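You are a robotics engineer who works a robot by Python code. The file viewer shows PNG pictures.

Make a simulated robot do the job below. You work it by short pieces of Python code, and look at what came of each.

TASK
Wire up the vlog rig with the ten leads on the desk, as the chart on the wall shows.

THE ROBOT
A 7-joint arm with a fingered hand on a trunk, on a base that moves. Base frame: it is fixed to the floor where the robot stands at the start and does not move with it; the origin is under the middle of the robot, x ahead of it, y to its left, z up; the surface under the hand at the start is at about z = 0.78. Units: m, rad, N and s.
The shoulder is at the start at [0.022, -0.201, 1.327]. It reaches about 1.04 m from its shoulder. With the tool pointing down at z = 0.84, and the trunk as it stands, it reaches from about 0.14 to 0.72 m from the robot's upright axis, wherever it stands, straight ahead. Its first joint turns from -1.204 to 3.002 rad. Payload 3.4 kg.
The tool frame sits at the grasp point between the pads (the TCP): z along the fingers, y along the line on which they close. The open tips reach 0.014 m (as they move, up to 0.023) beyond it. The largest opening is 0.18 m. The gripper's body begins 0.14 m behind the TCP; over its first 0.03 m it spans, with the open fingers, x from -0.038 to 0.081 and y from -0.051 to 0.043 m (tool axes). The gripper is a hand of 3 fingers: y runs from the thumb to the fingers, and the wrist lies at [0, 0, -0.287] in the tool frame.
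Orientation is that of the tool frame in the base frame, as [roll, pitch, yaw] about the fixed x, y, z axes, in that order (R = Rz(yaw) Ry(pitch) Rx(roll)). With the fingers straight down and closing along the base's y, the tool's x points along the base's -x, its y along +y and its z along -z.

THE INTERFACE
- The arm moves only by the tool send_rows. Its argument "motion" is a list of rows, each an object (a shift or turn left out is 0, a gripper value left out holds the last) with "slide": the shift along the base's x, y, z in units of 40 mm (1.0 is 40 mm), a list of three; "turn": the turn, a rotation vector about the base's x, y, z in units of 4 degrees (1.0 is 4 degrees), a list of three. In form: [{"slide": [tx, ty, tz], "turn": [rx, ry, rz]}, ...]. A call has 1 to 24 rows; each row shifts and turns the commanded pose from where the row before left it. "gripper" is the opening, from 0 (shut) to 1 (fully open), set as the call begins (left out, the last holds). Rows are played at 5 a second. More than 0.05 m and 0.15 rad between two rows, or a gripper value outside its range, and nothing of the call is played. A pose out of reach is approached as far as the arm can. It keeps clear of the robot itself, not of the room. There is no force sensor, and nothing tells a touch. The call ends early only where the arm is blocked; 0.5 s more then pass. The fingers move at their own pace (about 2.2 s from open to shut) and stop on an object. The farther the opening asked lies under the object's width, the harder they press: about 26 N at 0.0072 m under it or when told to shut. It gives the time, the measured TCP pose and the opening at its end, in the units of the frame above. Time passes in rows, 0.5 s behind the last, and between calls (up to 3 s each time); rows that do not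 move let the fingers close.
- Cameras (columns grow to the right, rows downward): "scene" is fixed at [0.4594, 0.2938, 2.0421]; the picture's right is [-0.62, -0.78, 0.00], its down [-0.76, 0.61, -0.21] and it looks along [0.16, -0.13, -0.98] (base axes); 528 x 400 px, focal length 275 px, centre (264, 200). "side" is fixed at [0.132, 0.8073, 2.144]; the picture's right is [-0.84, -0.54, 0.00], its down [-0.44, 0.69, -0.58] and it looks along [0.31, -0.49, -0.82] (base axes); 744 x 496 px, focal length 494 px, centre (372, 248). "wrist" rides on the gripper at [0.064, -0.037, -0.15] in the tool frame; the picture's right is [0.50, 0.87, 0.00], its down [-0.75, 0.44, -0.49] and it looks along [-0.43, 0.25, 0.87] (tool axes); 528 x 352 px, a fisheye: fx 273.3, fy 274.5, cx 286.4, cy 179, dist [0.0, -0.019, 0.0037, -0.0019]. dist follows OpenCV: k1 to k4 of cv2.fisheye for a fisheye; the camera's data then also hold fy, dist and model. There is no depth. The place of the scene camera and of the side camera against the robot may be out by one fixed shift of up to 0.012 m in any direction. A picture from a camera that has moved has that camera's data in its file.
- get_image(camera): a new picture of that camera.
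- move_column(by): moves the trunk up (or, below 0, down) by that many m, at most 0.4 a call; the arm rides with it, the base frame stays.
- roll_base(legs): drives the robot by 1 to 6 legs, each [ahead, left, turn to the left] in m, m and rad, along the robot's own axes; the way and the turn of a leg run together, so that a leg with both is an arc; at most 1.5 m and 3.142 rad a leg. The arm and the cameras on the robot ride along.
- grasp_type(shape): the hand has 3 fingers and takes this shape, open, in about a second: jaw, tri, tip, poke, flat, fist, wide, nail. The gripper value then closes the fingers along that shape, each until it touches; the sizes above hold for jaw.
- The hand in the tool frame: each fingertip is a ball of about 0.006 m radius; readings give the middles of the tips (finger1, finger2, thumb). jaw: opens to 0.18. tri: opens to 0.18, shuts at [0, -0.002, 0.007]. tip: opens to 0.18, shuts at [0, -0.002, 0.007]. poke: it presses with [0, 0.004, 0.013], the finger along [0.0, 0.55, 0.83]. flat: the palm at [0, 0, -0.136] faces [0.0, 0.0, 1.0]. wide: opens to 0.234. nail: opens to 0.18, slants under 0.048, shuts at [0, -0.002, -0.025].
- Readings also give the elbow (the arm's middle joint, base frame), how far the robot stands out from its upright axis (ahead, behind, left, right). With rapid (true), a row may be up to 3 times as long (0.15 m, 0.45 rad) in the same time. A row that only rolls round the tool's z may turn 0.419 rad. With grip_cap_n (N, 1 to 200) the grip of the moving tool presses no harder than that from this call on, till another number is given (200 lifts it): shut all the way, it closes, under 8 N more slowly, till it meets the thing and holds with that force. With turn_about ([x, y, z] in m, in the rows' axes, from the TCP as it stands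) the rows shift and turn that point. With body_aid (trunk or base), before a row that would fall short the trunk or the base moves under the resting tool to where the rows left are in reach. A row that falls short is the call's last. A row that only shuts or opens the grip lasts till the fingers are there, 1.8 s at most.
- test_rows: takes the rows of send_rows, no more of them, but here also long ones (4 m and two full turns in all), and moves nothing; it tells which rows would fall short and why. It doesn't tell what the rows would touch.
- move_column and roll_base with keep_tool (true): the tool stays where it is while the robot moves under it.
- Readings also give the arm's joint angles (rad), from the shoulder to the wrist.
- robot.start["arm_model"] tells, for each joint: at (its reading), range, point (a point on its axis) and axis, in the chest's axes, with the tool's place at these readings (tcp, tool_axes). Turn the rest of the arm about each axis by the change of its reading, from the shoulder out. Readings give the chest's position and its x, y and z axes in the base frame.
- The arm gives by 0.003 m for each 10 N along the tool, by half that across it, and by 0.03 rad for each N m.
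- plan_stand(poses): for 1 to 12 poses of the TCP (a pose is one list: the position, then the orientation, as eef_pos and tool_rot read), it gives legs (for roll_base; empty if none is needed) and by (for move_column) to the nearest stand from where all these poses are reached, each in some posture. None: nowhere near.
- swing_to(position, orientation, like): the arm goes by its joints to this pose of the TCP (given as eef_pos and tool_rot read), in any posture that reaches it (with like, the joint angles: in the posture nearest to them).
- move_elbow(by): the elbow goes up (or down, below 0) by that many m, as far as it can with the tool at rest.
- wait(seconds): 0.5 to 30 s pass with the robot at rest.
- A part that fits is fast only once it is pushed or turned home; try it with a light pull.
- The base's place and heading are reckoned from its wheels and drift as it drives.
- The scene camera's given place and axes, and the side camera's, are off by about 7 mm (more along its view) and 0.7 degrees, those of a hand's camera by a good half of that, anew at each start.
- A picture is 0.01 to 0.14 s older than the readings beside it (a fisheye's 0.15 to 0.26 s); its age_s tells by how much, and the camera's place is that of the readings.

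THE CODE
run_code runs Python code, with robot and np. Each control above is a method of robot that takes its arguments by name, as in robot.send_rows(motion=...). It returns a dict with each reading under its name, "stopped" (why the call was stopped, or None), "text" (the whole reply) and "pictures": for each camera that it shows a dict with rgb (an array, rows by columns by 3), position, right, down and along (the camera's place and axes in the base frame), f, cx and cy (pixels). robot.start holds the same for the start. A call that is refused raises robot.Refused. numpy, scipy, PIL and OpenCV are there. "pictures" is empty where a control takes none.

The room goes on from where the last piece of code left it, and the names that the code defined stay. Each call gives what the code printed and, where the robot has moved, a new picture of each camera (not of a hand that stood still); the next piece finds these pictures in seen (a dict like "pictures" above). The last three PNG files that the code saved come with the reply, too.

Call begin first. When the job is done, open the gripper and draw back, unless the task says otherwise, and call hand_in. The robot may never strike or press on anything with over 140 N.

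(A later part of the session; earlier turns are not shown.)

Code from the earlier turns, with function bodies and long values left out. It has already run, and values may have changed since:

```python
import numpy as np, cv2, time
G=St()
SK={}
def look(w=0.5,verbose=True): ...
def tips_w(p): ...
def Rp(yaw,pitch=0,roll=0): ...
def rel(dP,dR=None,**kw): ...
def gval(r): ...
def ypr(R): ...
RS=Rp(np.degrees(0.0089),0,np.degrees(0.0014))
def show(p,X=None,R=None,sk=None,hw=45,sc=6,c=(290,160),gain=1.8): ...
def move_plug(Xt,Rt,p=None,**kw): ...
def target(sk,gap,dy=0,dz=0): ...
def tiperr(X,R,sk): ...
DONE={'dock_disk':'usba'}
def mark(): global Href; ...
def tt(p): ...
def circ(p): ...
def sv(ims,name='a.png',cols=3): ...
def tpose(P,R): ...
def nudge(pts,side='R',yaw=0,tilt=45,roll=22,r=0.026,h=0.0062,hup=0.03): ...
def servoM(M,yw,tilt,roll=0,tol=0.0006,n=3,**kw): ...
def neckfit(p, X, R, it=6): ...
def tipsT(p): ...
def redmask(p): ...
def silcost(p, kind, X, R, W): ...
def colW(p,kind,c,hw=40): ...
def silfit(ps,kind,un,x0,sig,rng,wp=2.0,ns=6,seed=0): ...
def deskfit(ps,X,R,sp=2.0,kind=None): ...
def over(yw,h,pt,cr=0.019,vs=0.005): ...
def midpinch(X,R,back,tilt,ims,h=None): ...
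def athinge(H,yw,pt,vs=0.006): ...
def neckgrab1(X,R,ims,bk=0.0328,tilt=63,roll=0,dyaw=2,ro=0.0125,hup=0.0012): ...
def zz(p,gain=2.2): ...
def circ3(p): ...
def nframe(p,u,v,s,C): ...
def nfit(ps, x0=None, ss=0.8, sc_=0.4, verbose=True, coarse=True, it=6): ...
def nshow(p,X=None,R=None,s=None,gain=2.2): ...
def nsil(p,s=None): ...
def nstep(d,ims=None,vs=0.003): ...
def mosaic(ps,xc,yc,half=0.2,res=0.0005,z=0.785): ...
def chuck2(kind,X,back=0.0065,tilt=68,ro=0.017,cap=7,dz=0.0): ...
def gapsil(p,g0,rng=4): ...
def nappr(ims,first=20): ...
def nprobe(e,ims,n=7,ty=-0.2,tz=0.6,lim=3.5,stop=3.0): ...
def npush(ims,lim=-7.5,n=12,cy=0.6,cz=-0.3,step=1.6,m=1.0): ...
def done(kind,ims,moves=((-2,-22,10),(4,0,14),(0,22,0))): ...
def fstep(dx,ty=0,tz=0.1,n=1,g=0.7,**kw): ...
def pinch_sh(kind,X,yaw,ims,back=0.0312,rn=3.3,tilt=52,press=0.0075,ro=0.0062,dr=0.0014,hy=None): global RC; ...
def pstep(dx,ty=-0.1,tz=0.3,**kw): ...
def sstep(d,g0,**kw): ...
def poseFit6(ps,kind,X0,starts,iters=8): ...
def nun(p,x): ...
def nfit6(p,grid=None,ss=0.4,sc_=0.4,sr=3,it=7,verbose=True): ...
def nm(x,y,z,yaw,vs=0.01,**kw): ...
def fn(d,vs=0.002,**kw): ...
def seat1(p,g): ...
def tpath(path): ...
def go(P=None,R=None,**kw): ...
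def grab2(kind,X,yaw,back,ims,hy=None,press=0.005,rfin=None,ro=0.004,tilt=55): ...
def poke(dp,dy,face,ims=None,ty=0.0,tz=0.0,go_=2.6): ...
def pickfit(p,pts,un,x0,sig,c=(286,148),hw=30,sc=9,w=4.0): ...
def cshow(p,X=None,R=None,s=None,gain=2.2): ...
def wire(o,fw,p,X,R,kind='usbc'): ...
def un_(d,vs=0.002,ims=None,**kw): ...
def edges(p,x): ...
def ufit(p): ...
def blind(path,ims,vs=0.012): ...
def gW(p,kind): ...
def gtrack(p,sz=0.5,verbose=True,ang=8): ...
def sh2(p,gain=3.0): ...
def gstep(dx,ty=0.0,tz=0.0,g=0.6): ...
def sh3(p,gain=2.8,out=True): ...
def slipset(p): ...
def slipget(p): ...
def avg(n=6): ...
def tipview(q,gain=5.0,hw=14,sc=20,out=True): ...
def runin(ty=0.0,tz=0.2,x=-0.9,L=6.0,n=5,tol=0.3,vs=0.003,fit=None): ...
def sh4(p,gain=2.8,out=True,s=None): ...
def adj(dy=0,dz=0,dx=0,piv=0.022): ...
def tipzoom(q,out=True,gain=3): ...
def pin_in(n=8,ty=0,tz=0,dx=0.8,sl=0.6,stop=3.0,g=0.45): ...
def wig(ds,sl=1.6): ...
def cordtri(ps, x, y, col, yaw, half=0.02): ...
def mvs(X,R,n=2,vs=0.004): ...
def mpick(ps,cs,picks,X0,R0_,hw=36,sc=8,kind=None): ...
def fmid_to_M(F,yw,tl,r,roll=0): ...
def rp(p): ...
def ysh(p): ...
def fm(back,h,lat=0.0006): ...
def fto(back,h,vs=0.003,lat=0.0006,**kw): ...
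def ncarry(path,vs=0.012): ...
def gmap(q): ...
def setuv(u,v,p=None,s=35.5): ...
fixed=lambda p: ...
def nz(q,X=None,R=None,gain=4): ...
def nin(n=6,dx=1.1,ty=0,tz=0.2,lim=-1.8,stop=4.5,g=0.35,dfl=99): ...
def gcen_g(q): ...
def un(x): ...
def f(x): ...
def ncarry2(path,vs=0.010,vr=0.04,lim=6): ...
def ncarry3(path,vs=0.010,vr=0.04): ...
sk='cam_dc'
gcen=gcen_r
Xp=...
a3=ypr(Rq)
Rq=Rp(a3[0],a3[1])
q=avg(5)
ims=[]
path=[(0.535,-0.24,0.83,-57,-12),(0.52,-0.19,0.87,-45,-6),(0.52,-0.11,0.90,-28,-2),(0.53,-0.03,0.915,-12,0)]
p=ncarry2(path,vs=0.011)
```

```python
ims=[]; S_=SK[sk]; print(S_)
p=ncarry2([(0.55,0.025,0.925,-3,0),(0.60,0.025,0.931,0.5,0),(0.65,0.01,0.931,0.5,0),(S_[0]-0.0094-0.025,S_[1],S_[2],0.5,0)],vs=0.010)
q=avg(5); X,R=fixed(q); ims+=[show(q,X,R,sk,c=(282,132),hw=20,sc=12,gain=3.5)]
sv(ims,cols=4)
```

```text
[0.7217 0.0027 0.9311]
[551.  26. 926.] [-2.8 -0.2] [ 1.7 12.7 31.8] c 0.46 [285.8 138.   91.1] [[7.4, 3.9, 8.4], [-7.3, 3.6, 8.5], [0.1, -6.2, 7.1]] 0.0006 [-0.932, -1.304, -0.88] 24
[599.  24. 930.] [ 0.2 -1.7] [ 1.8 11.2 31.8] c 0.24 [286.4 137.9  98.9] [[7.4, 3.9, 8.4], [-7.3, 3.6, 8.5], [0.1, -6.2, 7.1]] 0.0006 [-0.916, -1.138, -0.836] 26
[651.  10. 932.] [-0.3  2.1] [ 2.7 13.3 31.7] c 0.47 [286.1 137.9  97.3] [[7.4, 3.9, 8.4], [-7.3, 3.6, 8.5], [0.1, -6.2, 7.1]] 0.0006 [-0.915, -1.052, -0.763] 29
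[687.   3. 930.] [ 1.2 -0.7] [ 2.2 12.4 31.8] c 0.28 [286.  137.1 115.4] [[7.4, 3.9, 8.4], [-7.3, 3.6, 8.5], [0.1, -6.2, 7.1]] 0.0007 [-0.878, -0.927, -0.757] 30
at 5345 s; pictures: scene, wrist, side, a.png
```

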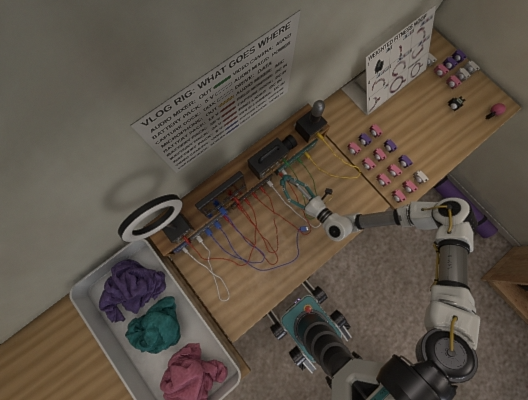

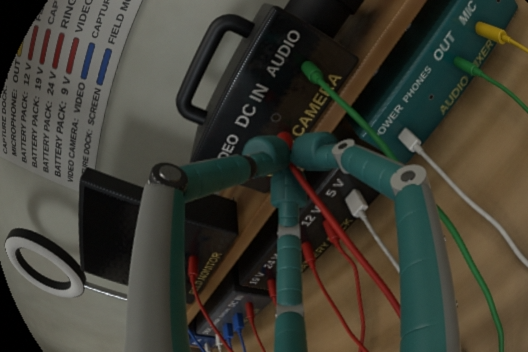

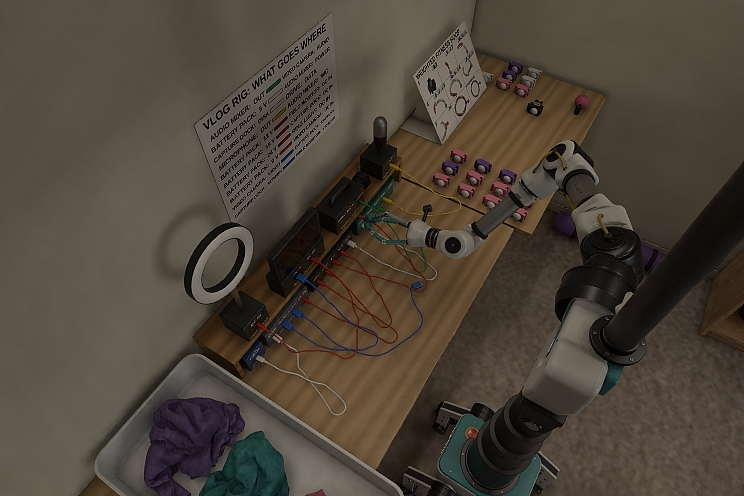

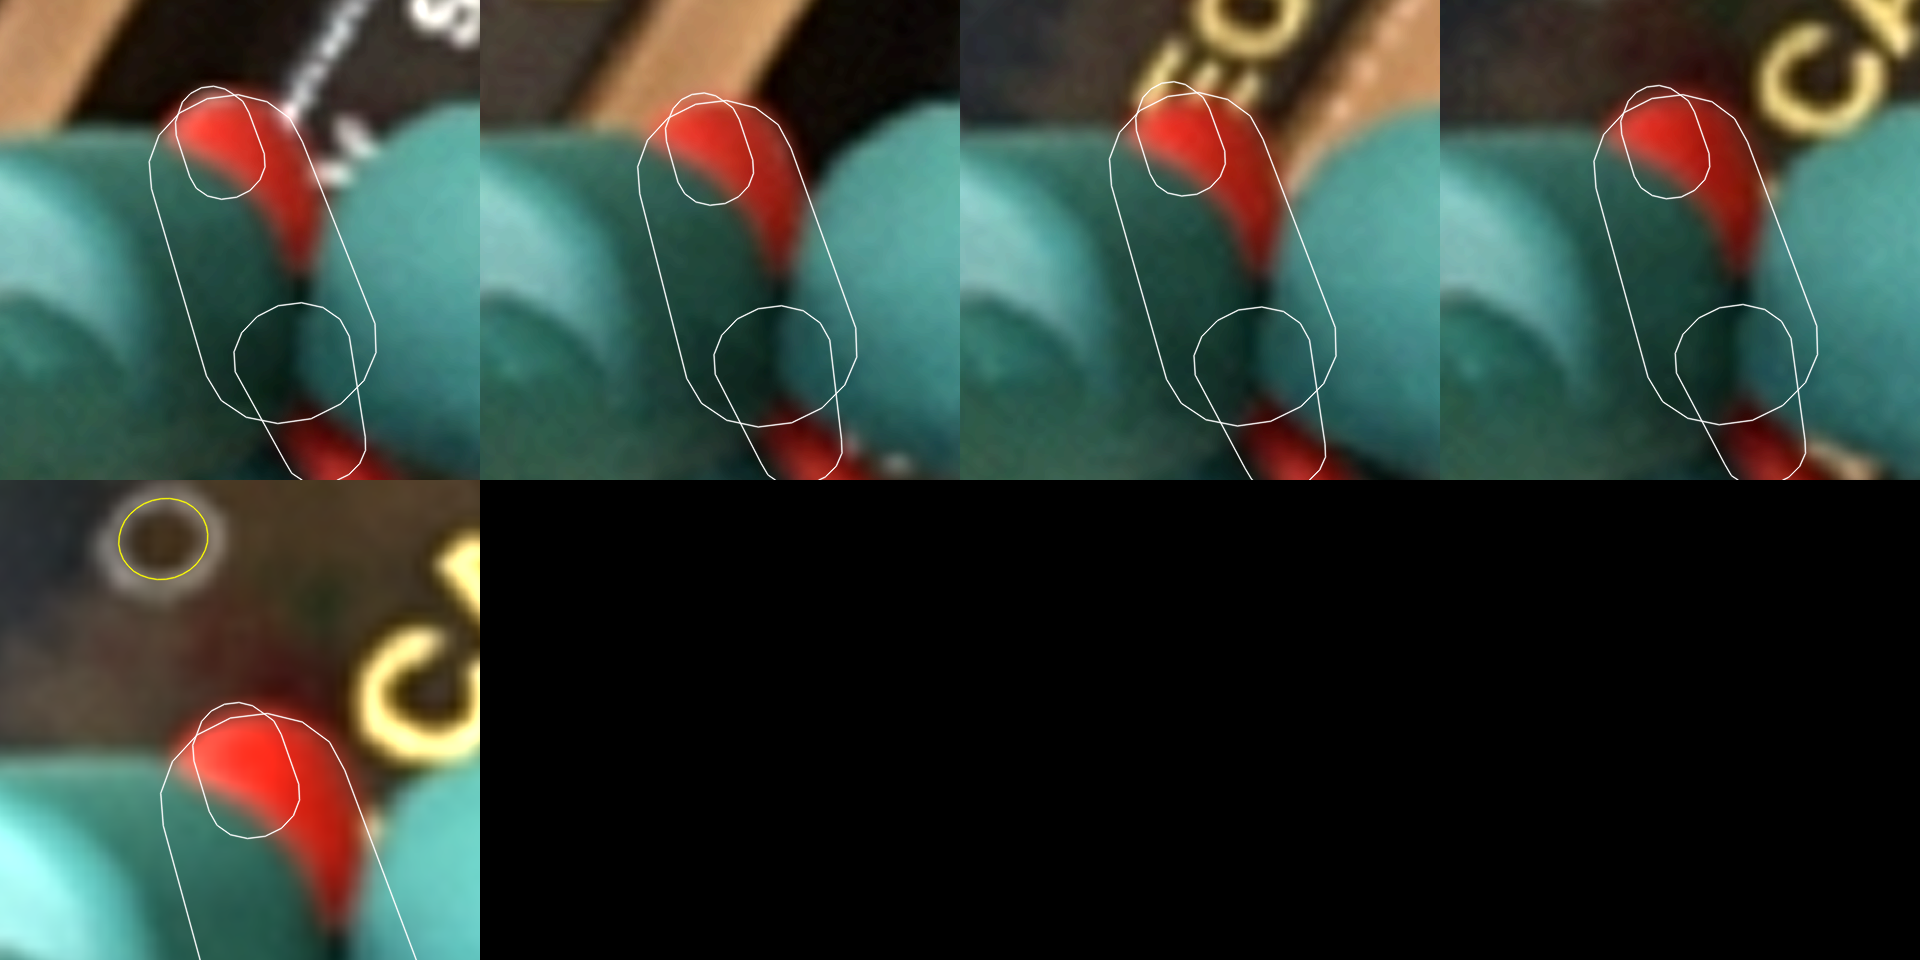

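```python
X,R=nfit(q,coarse=False,ss=0.3); move_plug(*target(sk,0.010),vs=0.005); q=avg(5); X,R=nfit(q,coarse=False,ss=0.3); print(np.round(tiperr(X,R,sk),2),gcen(q)); ims=[nz(q,X,R,3)]
move_plug(*target(sk,0.007),vs=0.004); look(0.5,False)
p,e=runin(ty=0,tz=0.1,x=-1.5,fit=fixed,n=4,tol=0.35); q=avg(4); ims.append(nz(q,*fixed(q),gain=3))
q=nin(n=5,dx=1.1,ty=0,tz=0.1,lim=-1.8,stop=4.0,dfl=1.2)
sv(ims,cols=3)
```

```text
nfit [ 2.17 12.21 31.77 -0.27 -0.25  0.07] sd [0.75 0.74 0.29 0.35 0.34 0.06] c 0.29
nfit [ 2.31 12.26 31.77 -0.31 -0.18  0.07] sd [0.62 0.65 0.28 0.31 0.33 0.05] c 0.23
[-10.57  -1.32   0.08] [286.3 137.4 113.9]
run 0 [-2.76  0.78 -0.1 ] [[7.4, 3.9, 8.4], [-7.3, 3.6, 8.5], [0.1, -6.2, 7.1]] 
run 1 [-0.82  0.05 -0.52] [[7.4, 3.9, 8.4], [-7.3, 3.6, 8.5], [0.1, -6.2, 7.1]] 
run 2 [-1.61  0.44 -0.13] [[7.1, 2.9, 7.7], [-7.3, 3.6, 8.5], [0.1, -6.2, 7.1]] 
run 3 [-1.03 -0.09  1.22] [[7.1, 2.9, 7.7], [-7.3, 3.6, 8.5], [0.1, -6.2, 7.1]] 
[ 0.1 -1.2  1.4] lag [ 0.  -1.1  0.6] [286.6 138.1 105.3] [[7.3, 4.5, 7.7], [-7.3, 3.6, 8.5], [0.4, -7.3, 7.1]] 0.0007
[ 0.6 -1.   1. ] lag [-0.6 -1.3  0.4] [286.4 137.8 107.1] [[7.3, 4.5, 7.7], [-7.3, 3.6, 8.5], [0.4, -7.3, 7.1]] 0.0007
[ 1.6 -0.5  0. ] lag [-0.7 -1.1 -0.2] [286.3 137.3 109.4] [[7.3, 4.5, 7.7], [-7.4, 3.3, 8.1], [0.1, -5.5, 7.3]] 0.0
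[2.5 0.4 0.2] lag [-0.9 -0.4 -0. ] [286.7 137.3 124.4] [[7.3, 4.5, 7.7], [-7.4, 3.3, 8.1], [0.1, -5.5, 7.3]] 0.0
[2.5 0.5 0.2] lag [-2.  -0.2  0. ] [286.6 137.1 126.1] [[7.3, 4.5, 7.7], [-7.4, 3.3, 8.1], [0.1, -5.5, 7.3]] 0.0
at 5363 s; pictures: scene, wrist, side, a.png
```

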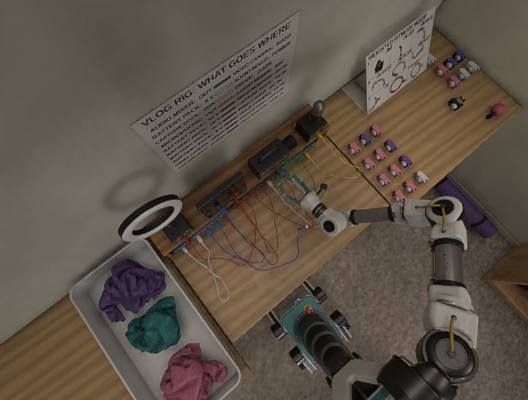

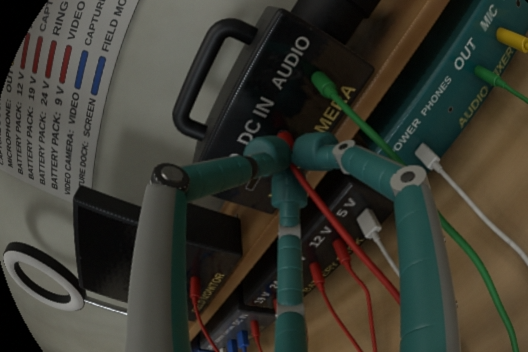

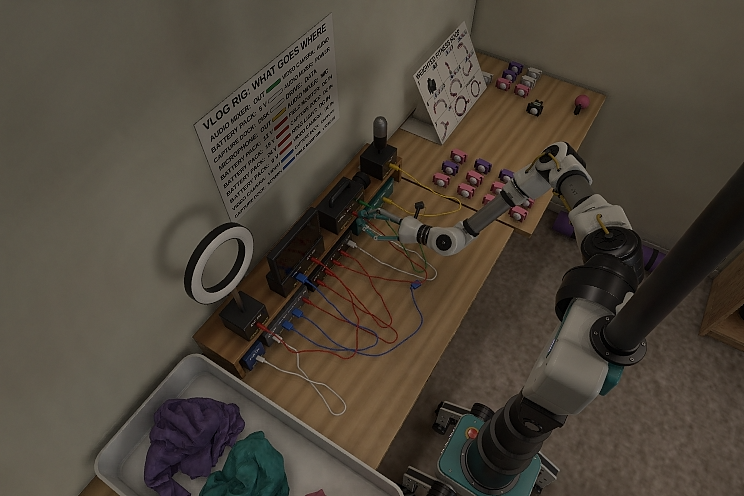

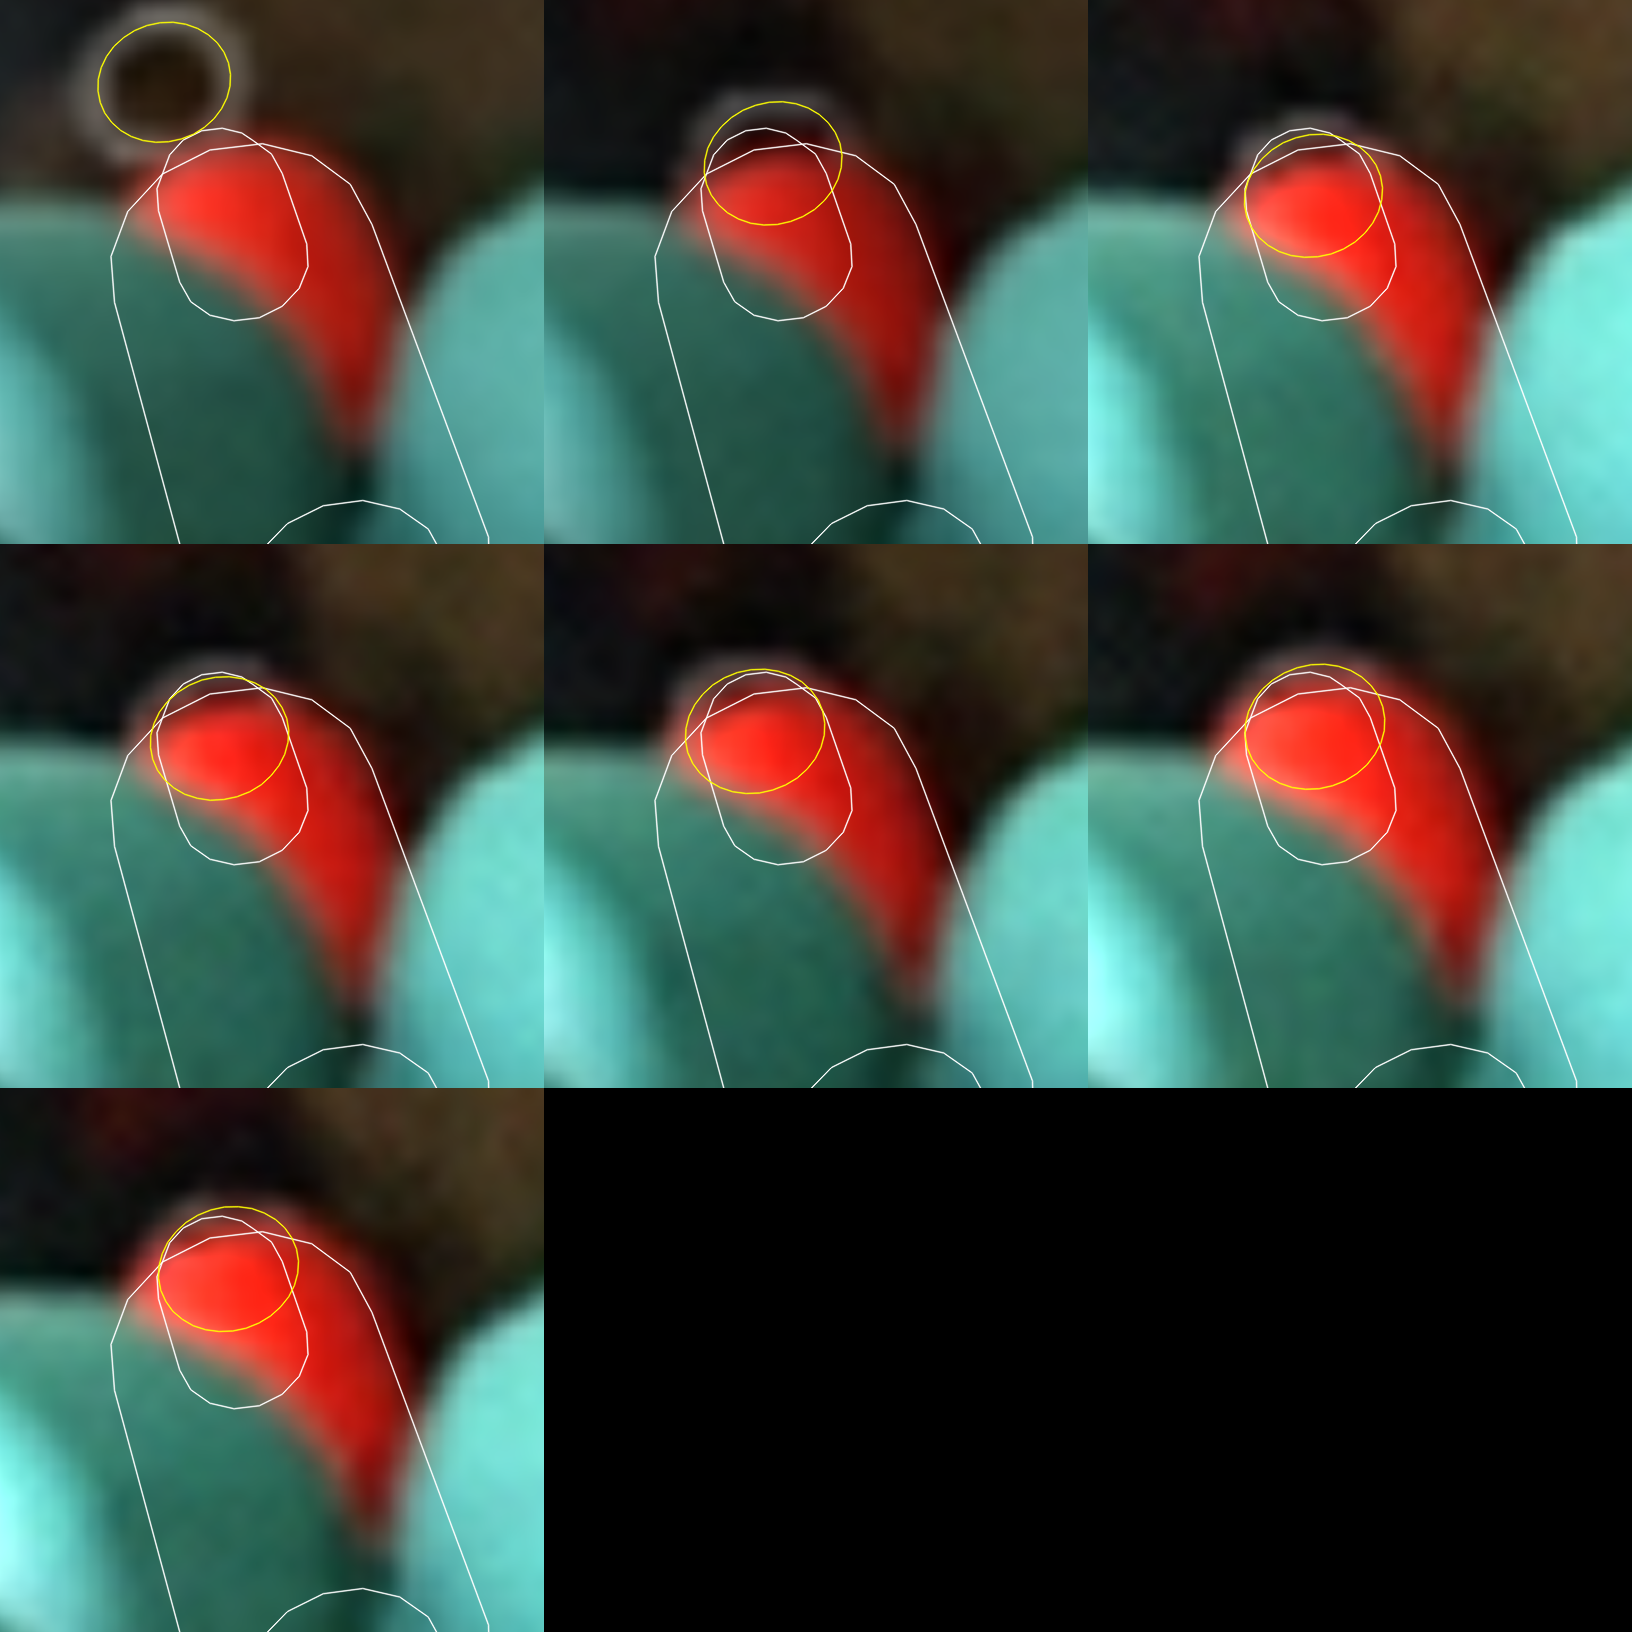

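```python
rel(RS@np.array([-0.009,0,0]),vs=0.003); q=avg(5); print(np.round(tiperr(*fixed(q),sk),2)); X,R=nfit(q,coarse=False,ss=0.3); X,R=nfit(q,coarse=False,ss=0.3); print(np.round(tiperr(X,R,sk),2),gcen(q),tt(q),G.r['width']); ims=[nz(q,X,R,3),nz(q,None,None,3)]
sv(ims)
```

```text
[-4.96 -0.83  0.95]
nfit [ 1.66 11.36 31.75 -0.23 -0.06  0.06] sd [0.69 0.71 0.28 0.32 0.33 0.06] c 0.23
nfit [ 1.78 11.65 31.72 -0.27  0.16  0.06] sd [0.73 0.76 0.29 0.33 0.31 0.06] c 0.23
[-5.08 -0.51  0.18] [286.9 137.6 113.4] [[7.3, 4.5, 7.7], [-7.2, 2.4, 8.4], [0.1, -5.5, 7.3]] 0.0
at 5365 s; pictures: scene, wrist, side, a.png
```

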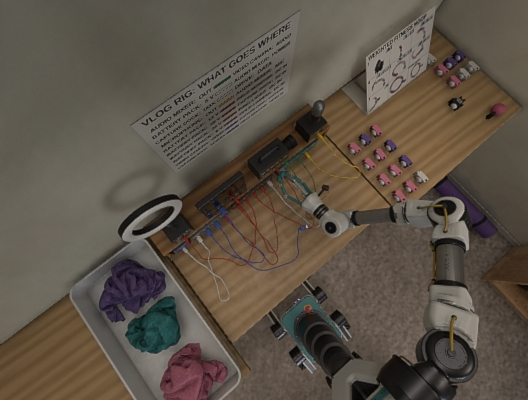

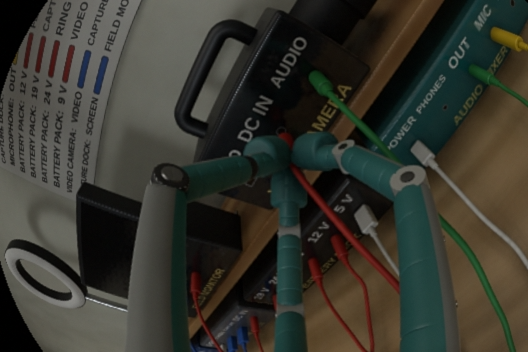

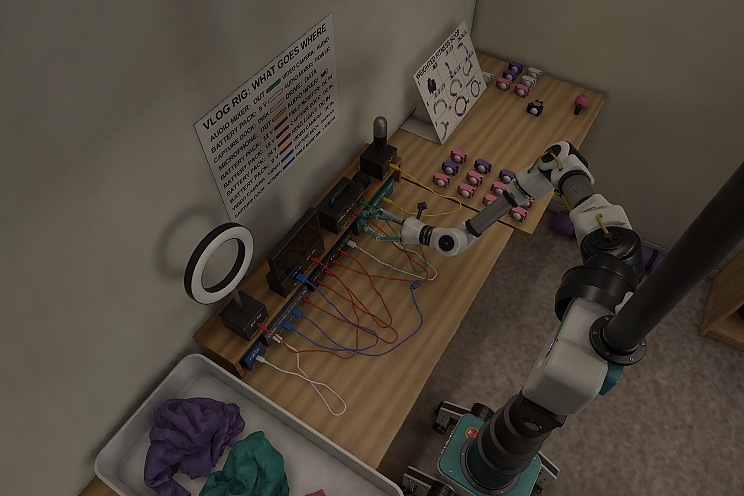

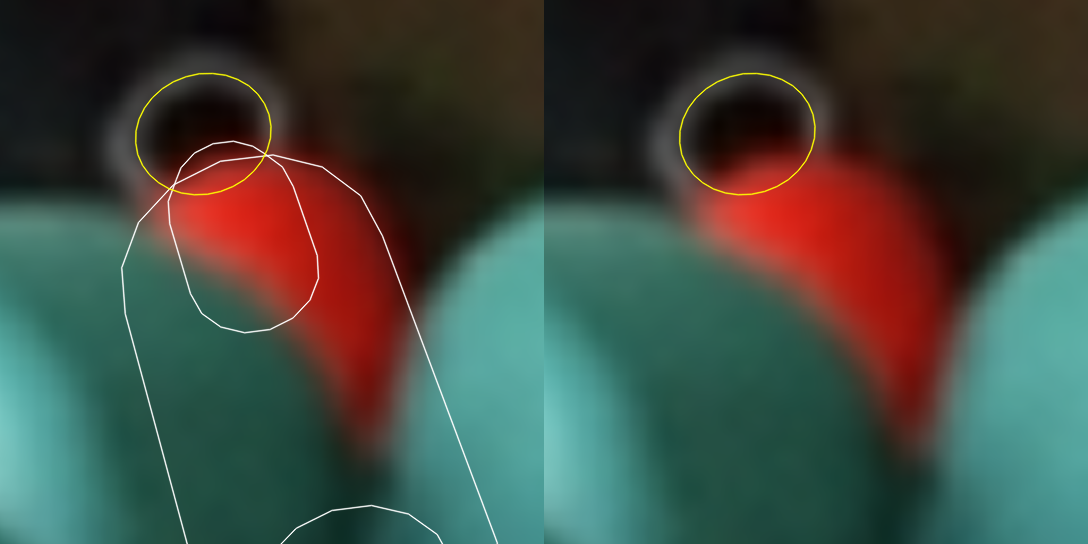

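```python
ims=[]; mark()
q=nin(n=4,dx=1.0,ty=0,tz=0.1,lim=-3,stop=-1.2,dfl=1.2,g=0.5)
sv(ims,cols=3)
```

```text
[-4.1 -0.2  0.7] lag [0.  0.1 0.5] [286.8 137.6 113. ] [[7.3, 4.5, 7.7], [-7.2, 2.4, 8.4], [0.1, -5.5, 7.3]] 0.0
[-2.8  0.3  0.2] lag [0.3 0.4 0.4] [286.9 137.6 115. ] [[7.3, 4.5, 7.7], [-7.2, 2.4, 8.4], [0.1, -5.5, 7.3]] 0.0
[-1.3  1.3 -0.5] lag [ 0.8  1.6 -0.3] [286.9 137.6 113.7] [[7.3, 4.5, 7.7], [-7.2, 2.4, 8.4], [0.1, -5.5, 7.3]] 0.0
[-0.5  0.1 -0.2] lag [ 0.6  0.9 -0.3] [286.3 137.1 121.5] [[7.3, 4.5, 7.7], [-7.2, 2.4, 8.4], [0.1, -5.5, 7.3]] 0.0
at 5369 s; pictures: scene, wrist, side, a.png
```

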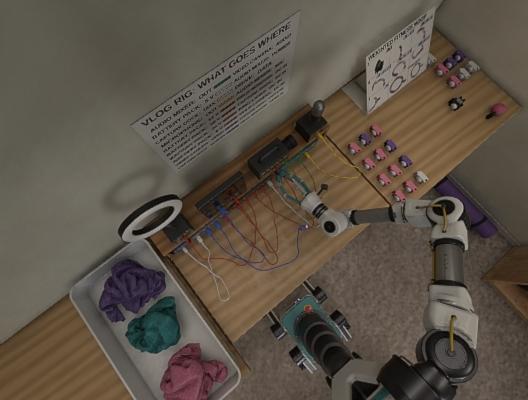

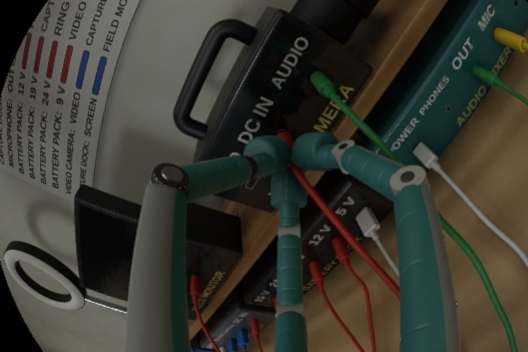

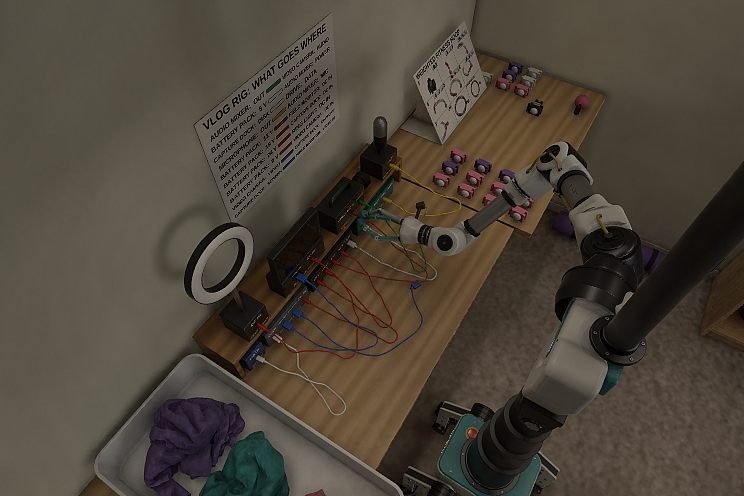

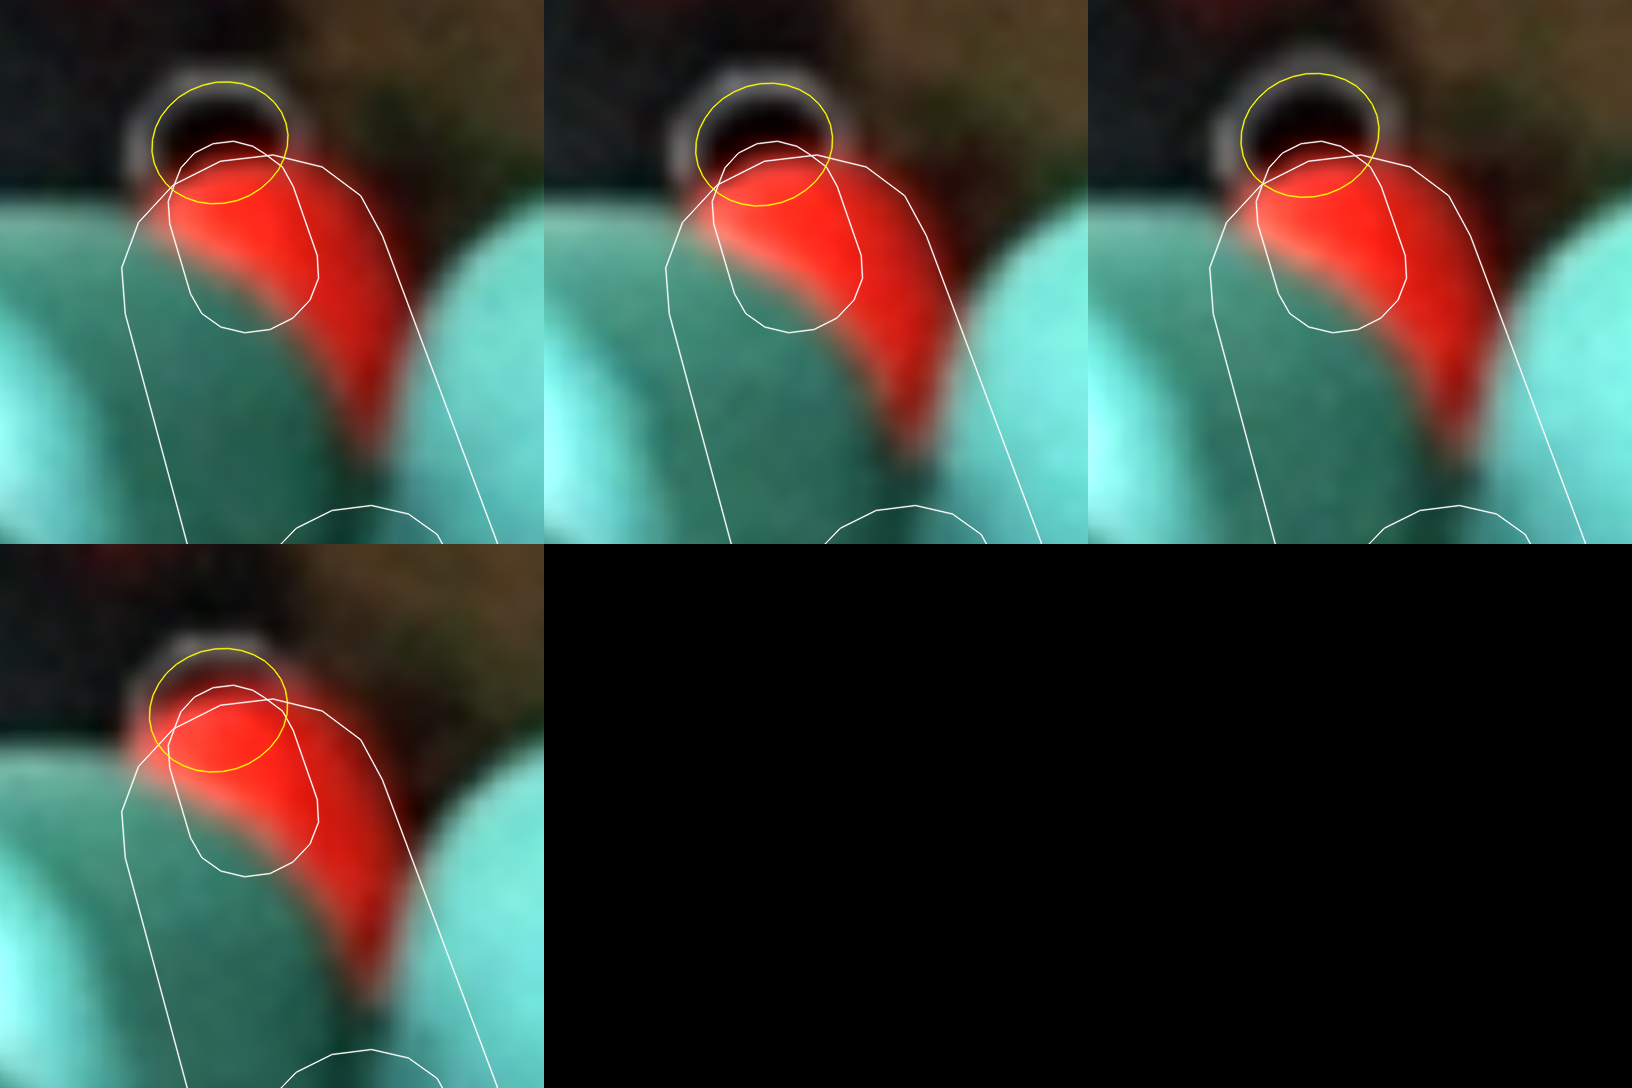

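```python
ims=[]
q=nin(n=6,dx=1.1,ty=-0.15,tz=0.5,lim=-2.6,stop=5.0,dfl=1.6,g=0.45)
sv(ims,cols=3)
```

```text
[-0.1  0.2  0.2] lag [-0.1  1.2 -0.2] [286.8 137.3 121.6] [[7.3, 4.5, 7.7], [-7.2, 2.4, 8.4], [0.1, -5.5, 7.3]] 0.0
[0.9 0.  0.7] lag [-0.2  1.1  0.1] [286.9 137.6 109.1] [[7.3, 4.5, 7.7], [-7.2, 2.4, 8.4], [0.1, -5.5, 7.3]] 0.0
[ 1.4 -0.6  0.3] lag [-0.8  0.6 -0.2] [286.8 137.9 101.9] [[7.3, 4.5, 7.7], [-7.2, 2.4, 8.4], [0.1, -5.5, 7.3]] 0.0
[ 2.2 -0.5 -0.4] lag [-1.1  0.6 -1. ] [286.5 137.6 102.2] [[7.3, 4.5, 7.7], [-7.2, 2.4, 8.4], [0.1, -5.5, 7.3]] 0.0
[ 2.6 -0.4 -0.3] lag [-1.8  0.5 -1.3] [286.6 137.8 101.9] [[7.3, 4.5, 7.7], [-6.9, 4.1, 7.0], [0.1, -5.5, 7.3]] 0.0
[ 3.5 -0.8  0.9] lag [-2.  -0.1 -0.4] [287.4 138.3  94.9] [[7.3, 4.5, 7.7], [-6.9, 4.1, 7.0], [0.1, -5.5, 7.3]] 0.0
at 5374 s; pictures: scene, wrist, side, a.png
```

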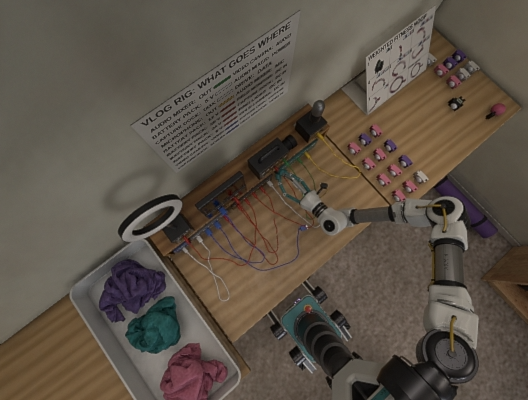

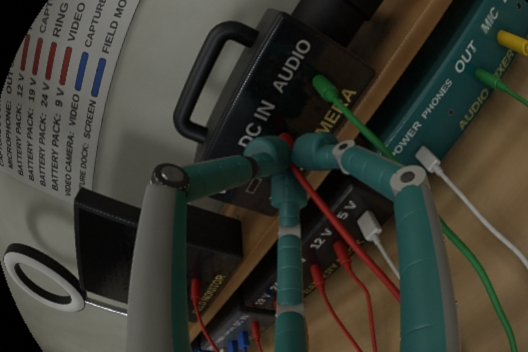

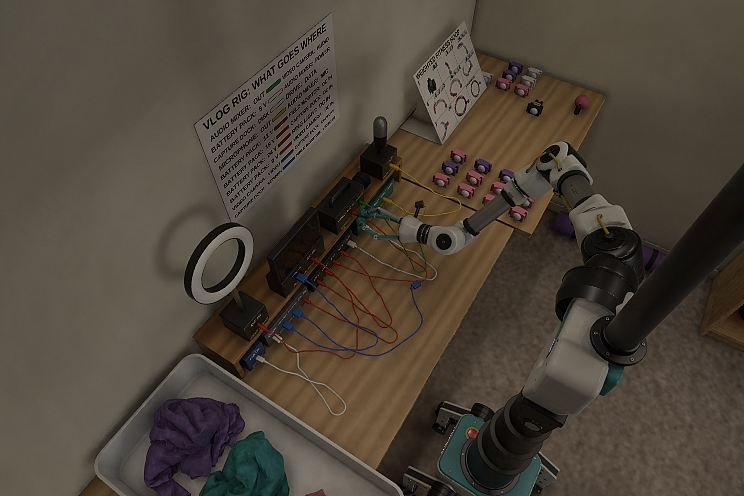

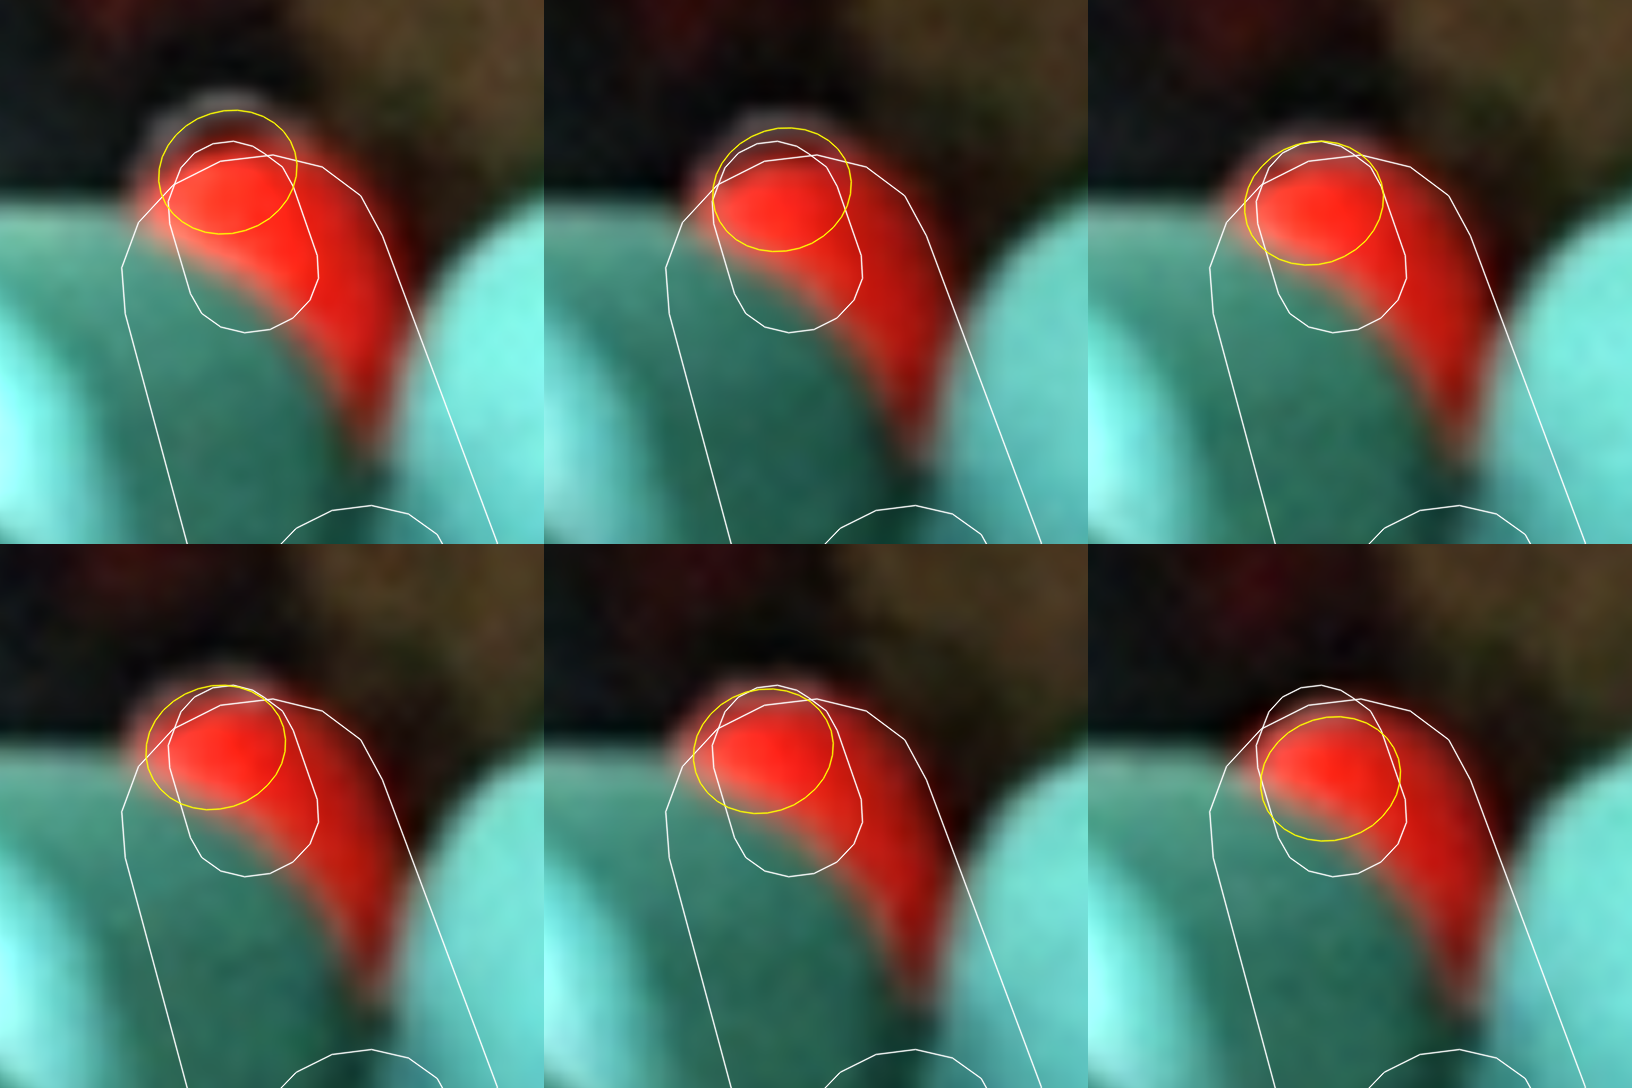

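```python
ims=[]
q=nin(n=12,dx=1.3,ty=-0.1,tz=0.3,lim=-6.5,stop=13,dfl=3.5,g=0.4)
sv(ims[-6:],cols=3)
```

```text
[ 4.5 -0.8  0.5] lag [-2.3 -0.3 -0.6] [287.  138.   92.7] [[7.3, 4.5, 7.7], [-6.9, 4.1, 7.0], [0.0, -4.3, 7.3]] 0.0
[ 4.8 -0.7  0.6] lag [-3.3 -0.5 -0.4] [287.1 137.9  95.7] [[7.3, 4.5, 7.7], [-6.9, 4.1, 7.0], [0.0, -4.3, 7.3]] 0.0
[5.7 0.4 0.5] lag [-3.7  0.4 -0.4] [287.1 137.4 117.1] [[7.3, 4.5, 7.7], [-6.9, 4.1, 7.0], [0.0, -4.3, 7.3]] 0.0
[6.2 0.6 0.3] lag [-4.5  0.7 -0.4] [287.  137.3 117.3] [[7.3, 4.5, 7.7], [-6.9, 4.1, 7.0], [0.0, -4.3, 7.3]] 0.0
[ 9.5 -0.5  0.3] lag [-2.5 -0.  -0.4] [286.7 137.6  98.9] [[7.3, 4.5, 7.7], [-6.9, 4.1, 7.0], [0.0, -4.3, 7.3]] 0.0
[ 9.7 -0.4  1.3] lag [-3.6 -0.1  0.6] [287.4 138.   97.7] [[7.3, 4.5, 7.7], [-6.9, 4.1, 7.0], [0.0, -4.3, 7.3]] 0.0
[10.2  0.   1.1] lag [-4.4  0.2  0.8] [287.4 137.8 102.7] [[7.3, 4.5, 7.7], [-6.9, 4.1, 7.0], [0.0, -4.3, 7.3]] 0.0
[10.7  0.5  0.2] lag [-5.2  0.7  0.2] [286.9 137.4 112.3] [[7.3, 4.5, 7.7], [-6.9, 4.1, 7.0], [0.0, -4.3, 7.3]] 0.0
[11.4  0.5  0.1] lag [-5.8  0.9 -0. ] [287.  137.7 101.8] [[7.3, 4.5, 7.7], [-6.9, 4.1, 7.0], [0.0, -4.3, 7.3]] 0.0
[11.9  0.5  0.1] lag [-6.7  1.1 -0.2] [286.9 137.6 102.3] [[7.3, 4.5, 7.7], [-7.4, 2.7, 8.6], [-0.3, -3.9, 6.6]] 0.0
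at 5384 s; pictures: scene, wrist, side, a.png
```

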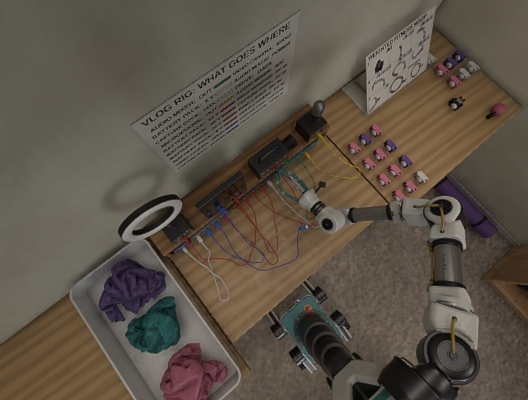

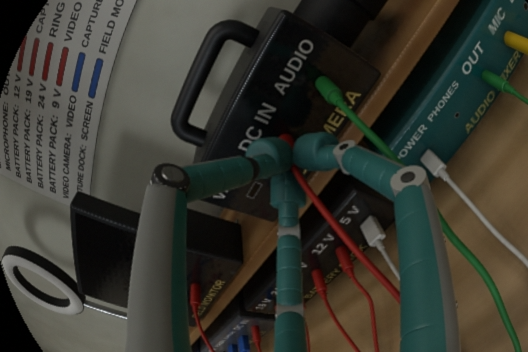

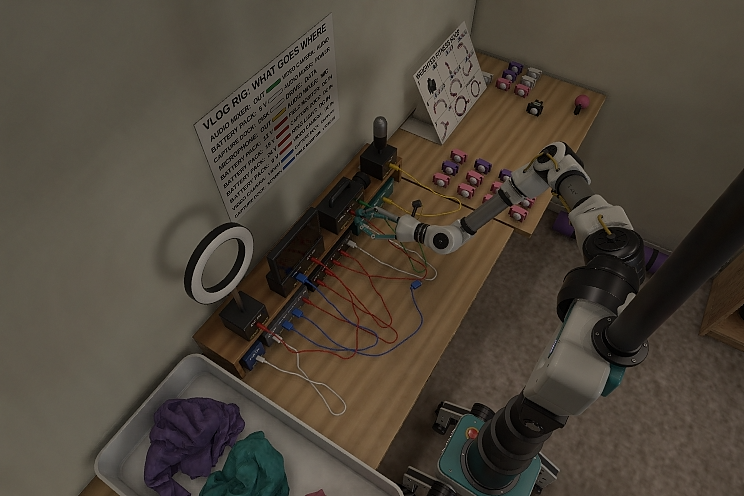

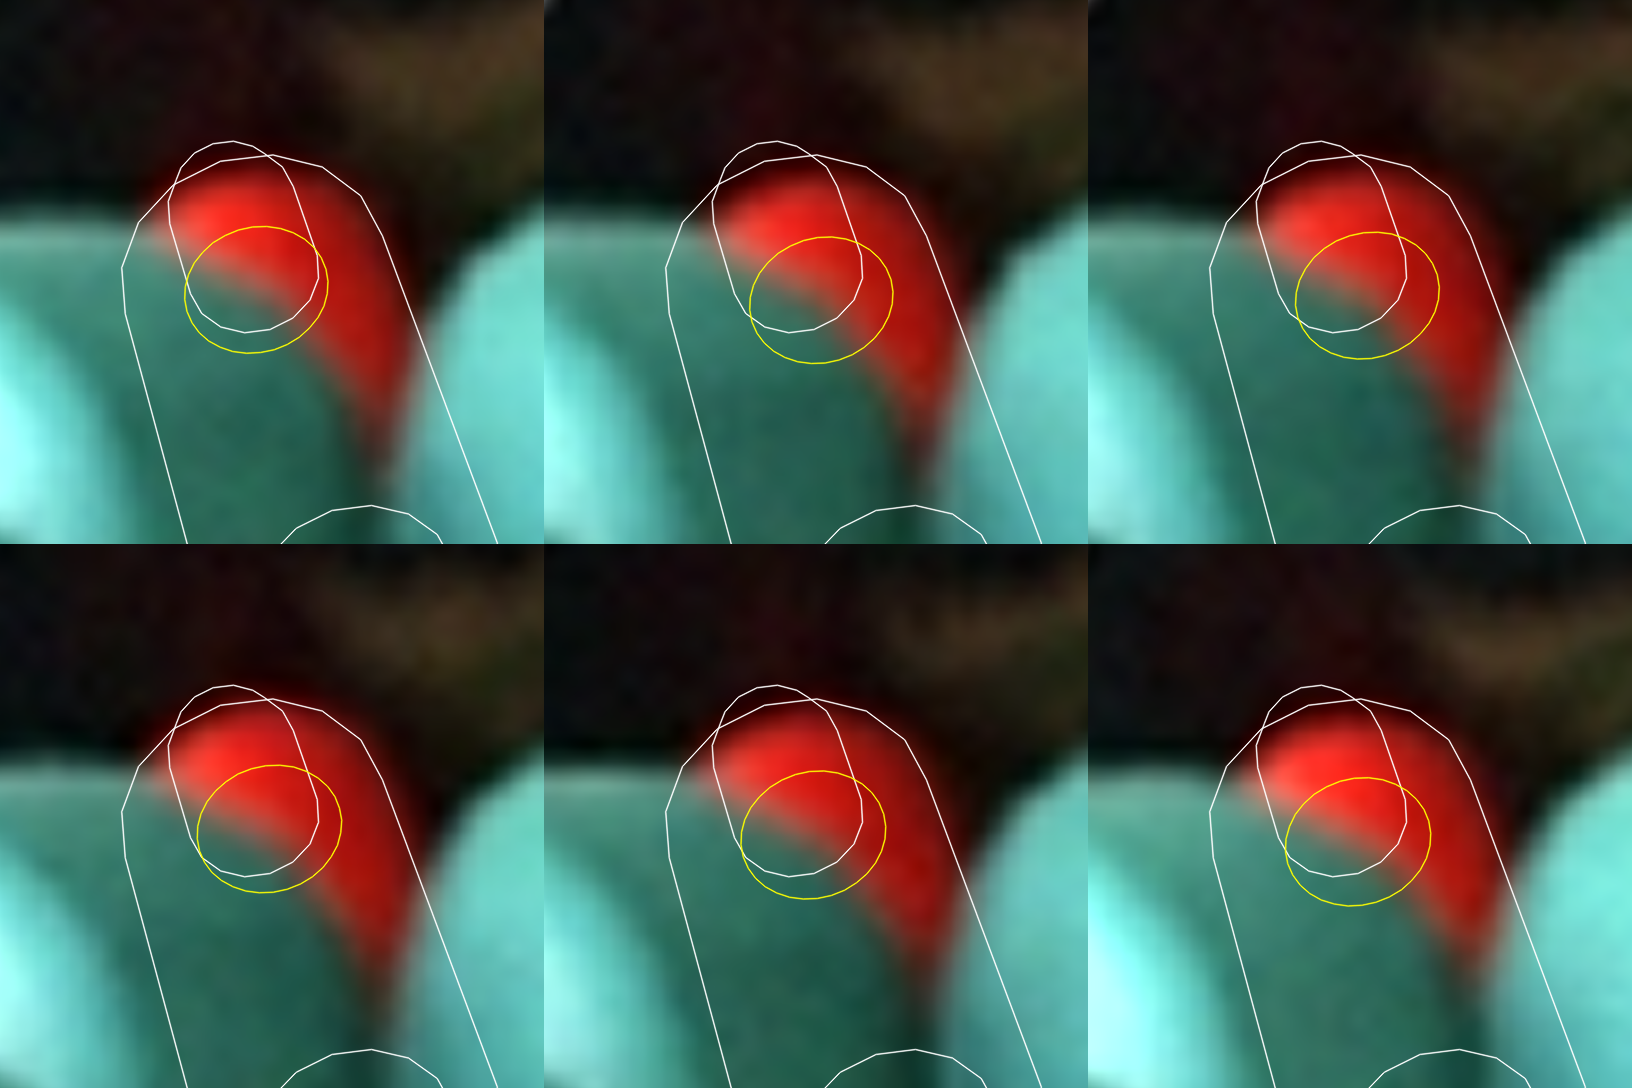

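```python
ims=[]; q=nin(n=1,dx=1.3,ty=0,tz=0.2,lim=-8,stop=14,dfl=3.5,g=0.4)
ims=[]; x=done('dc',ims,moves=((-2,-10,12),(2,-6,14),(0,14,0))); print(x, len(DONE)); sv(ims)
```

```text
[12.   0.4  0.2] lag [-7.8  1.2 -0.1] [287.1 137.9  97. ] [[6.8, 4.6, 8.1], [-7.4, 2.7, 8.6], [-0.1, -3.6, 6.4]] 0.0
[-7.8  1.1 -0.1] cen [-30.3   0.8   1.2] lag [-1.1  0.5  0.2] w 0.0
cam_dc body front (gap,y,z) [-0.91  0.34  0.23] ypr [ 1.  -1.9 -0. ] dl 0.21 cost 0.25
[-0.9104  0.3425  0.2305  0.9677 -1.904   0.2093 -0.0001] 19
at 5394 s; pictures: scene, wrist, side, a.png
```

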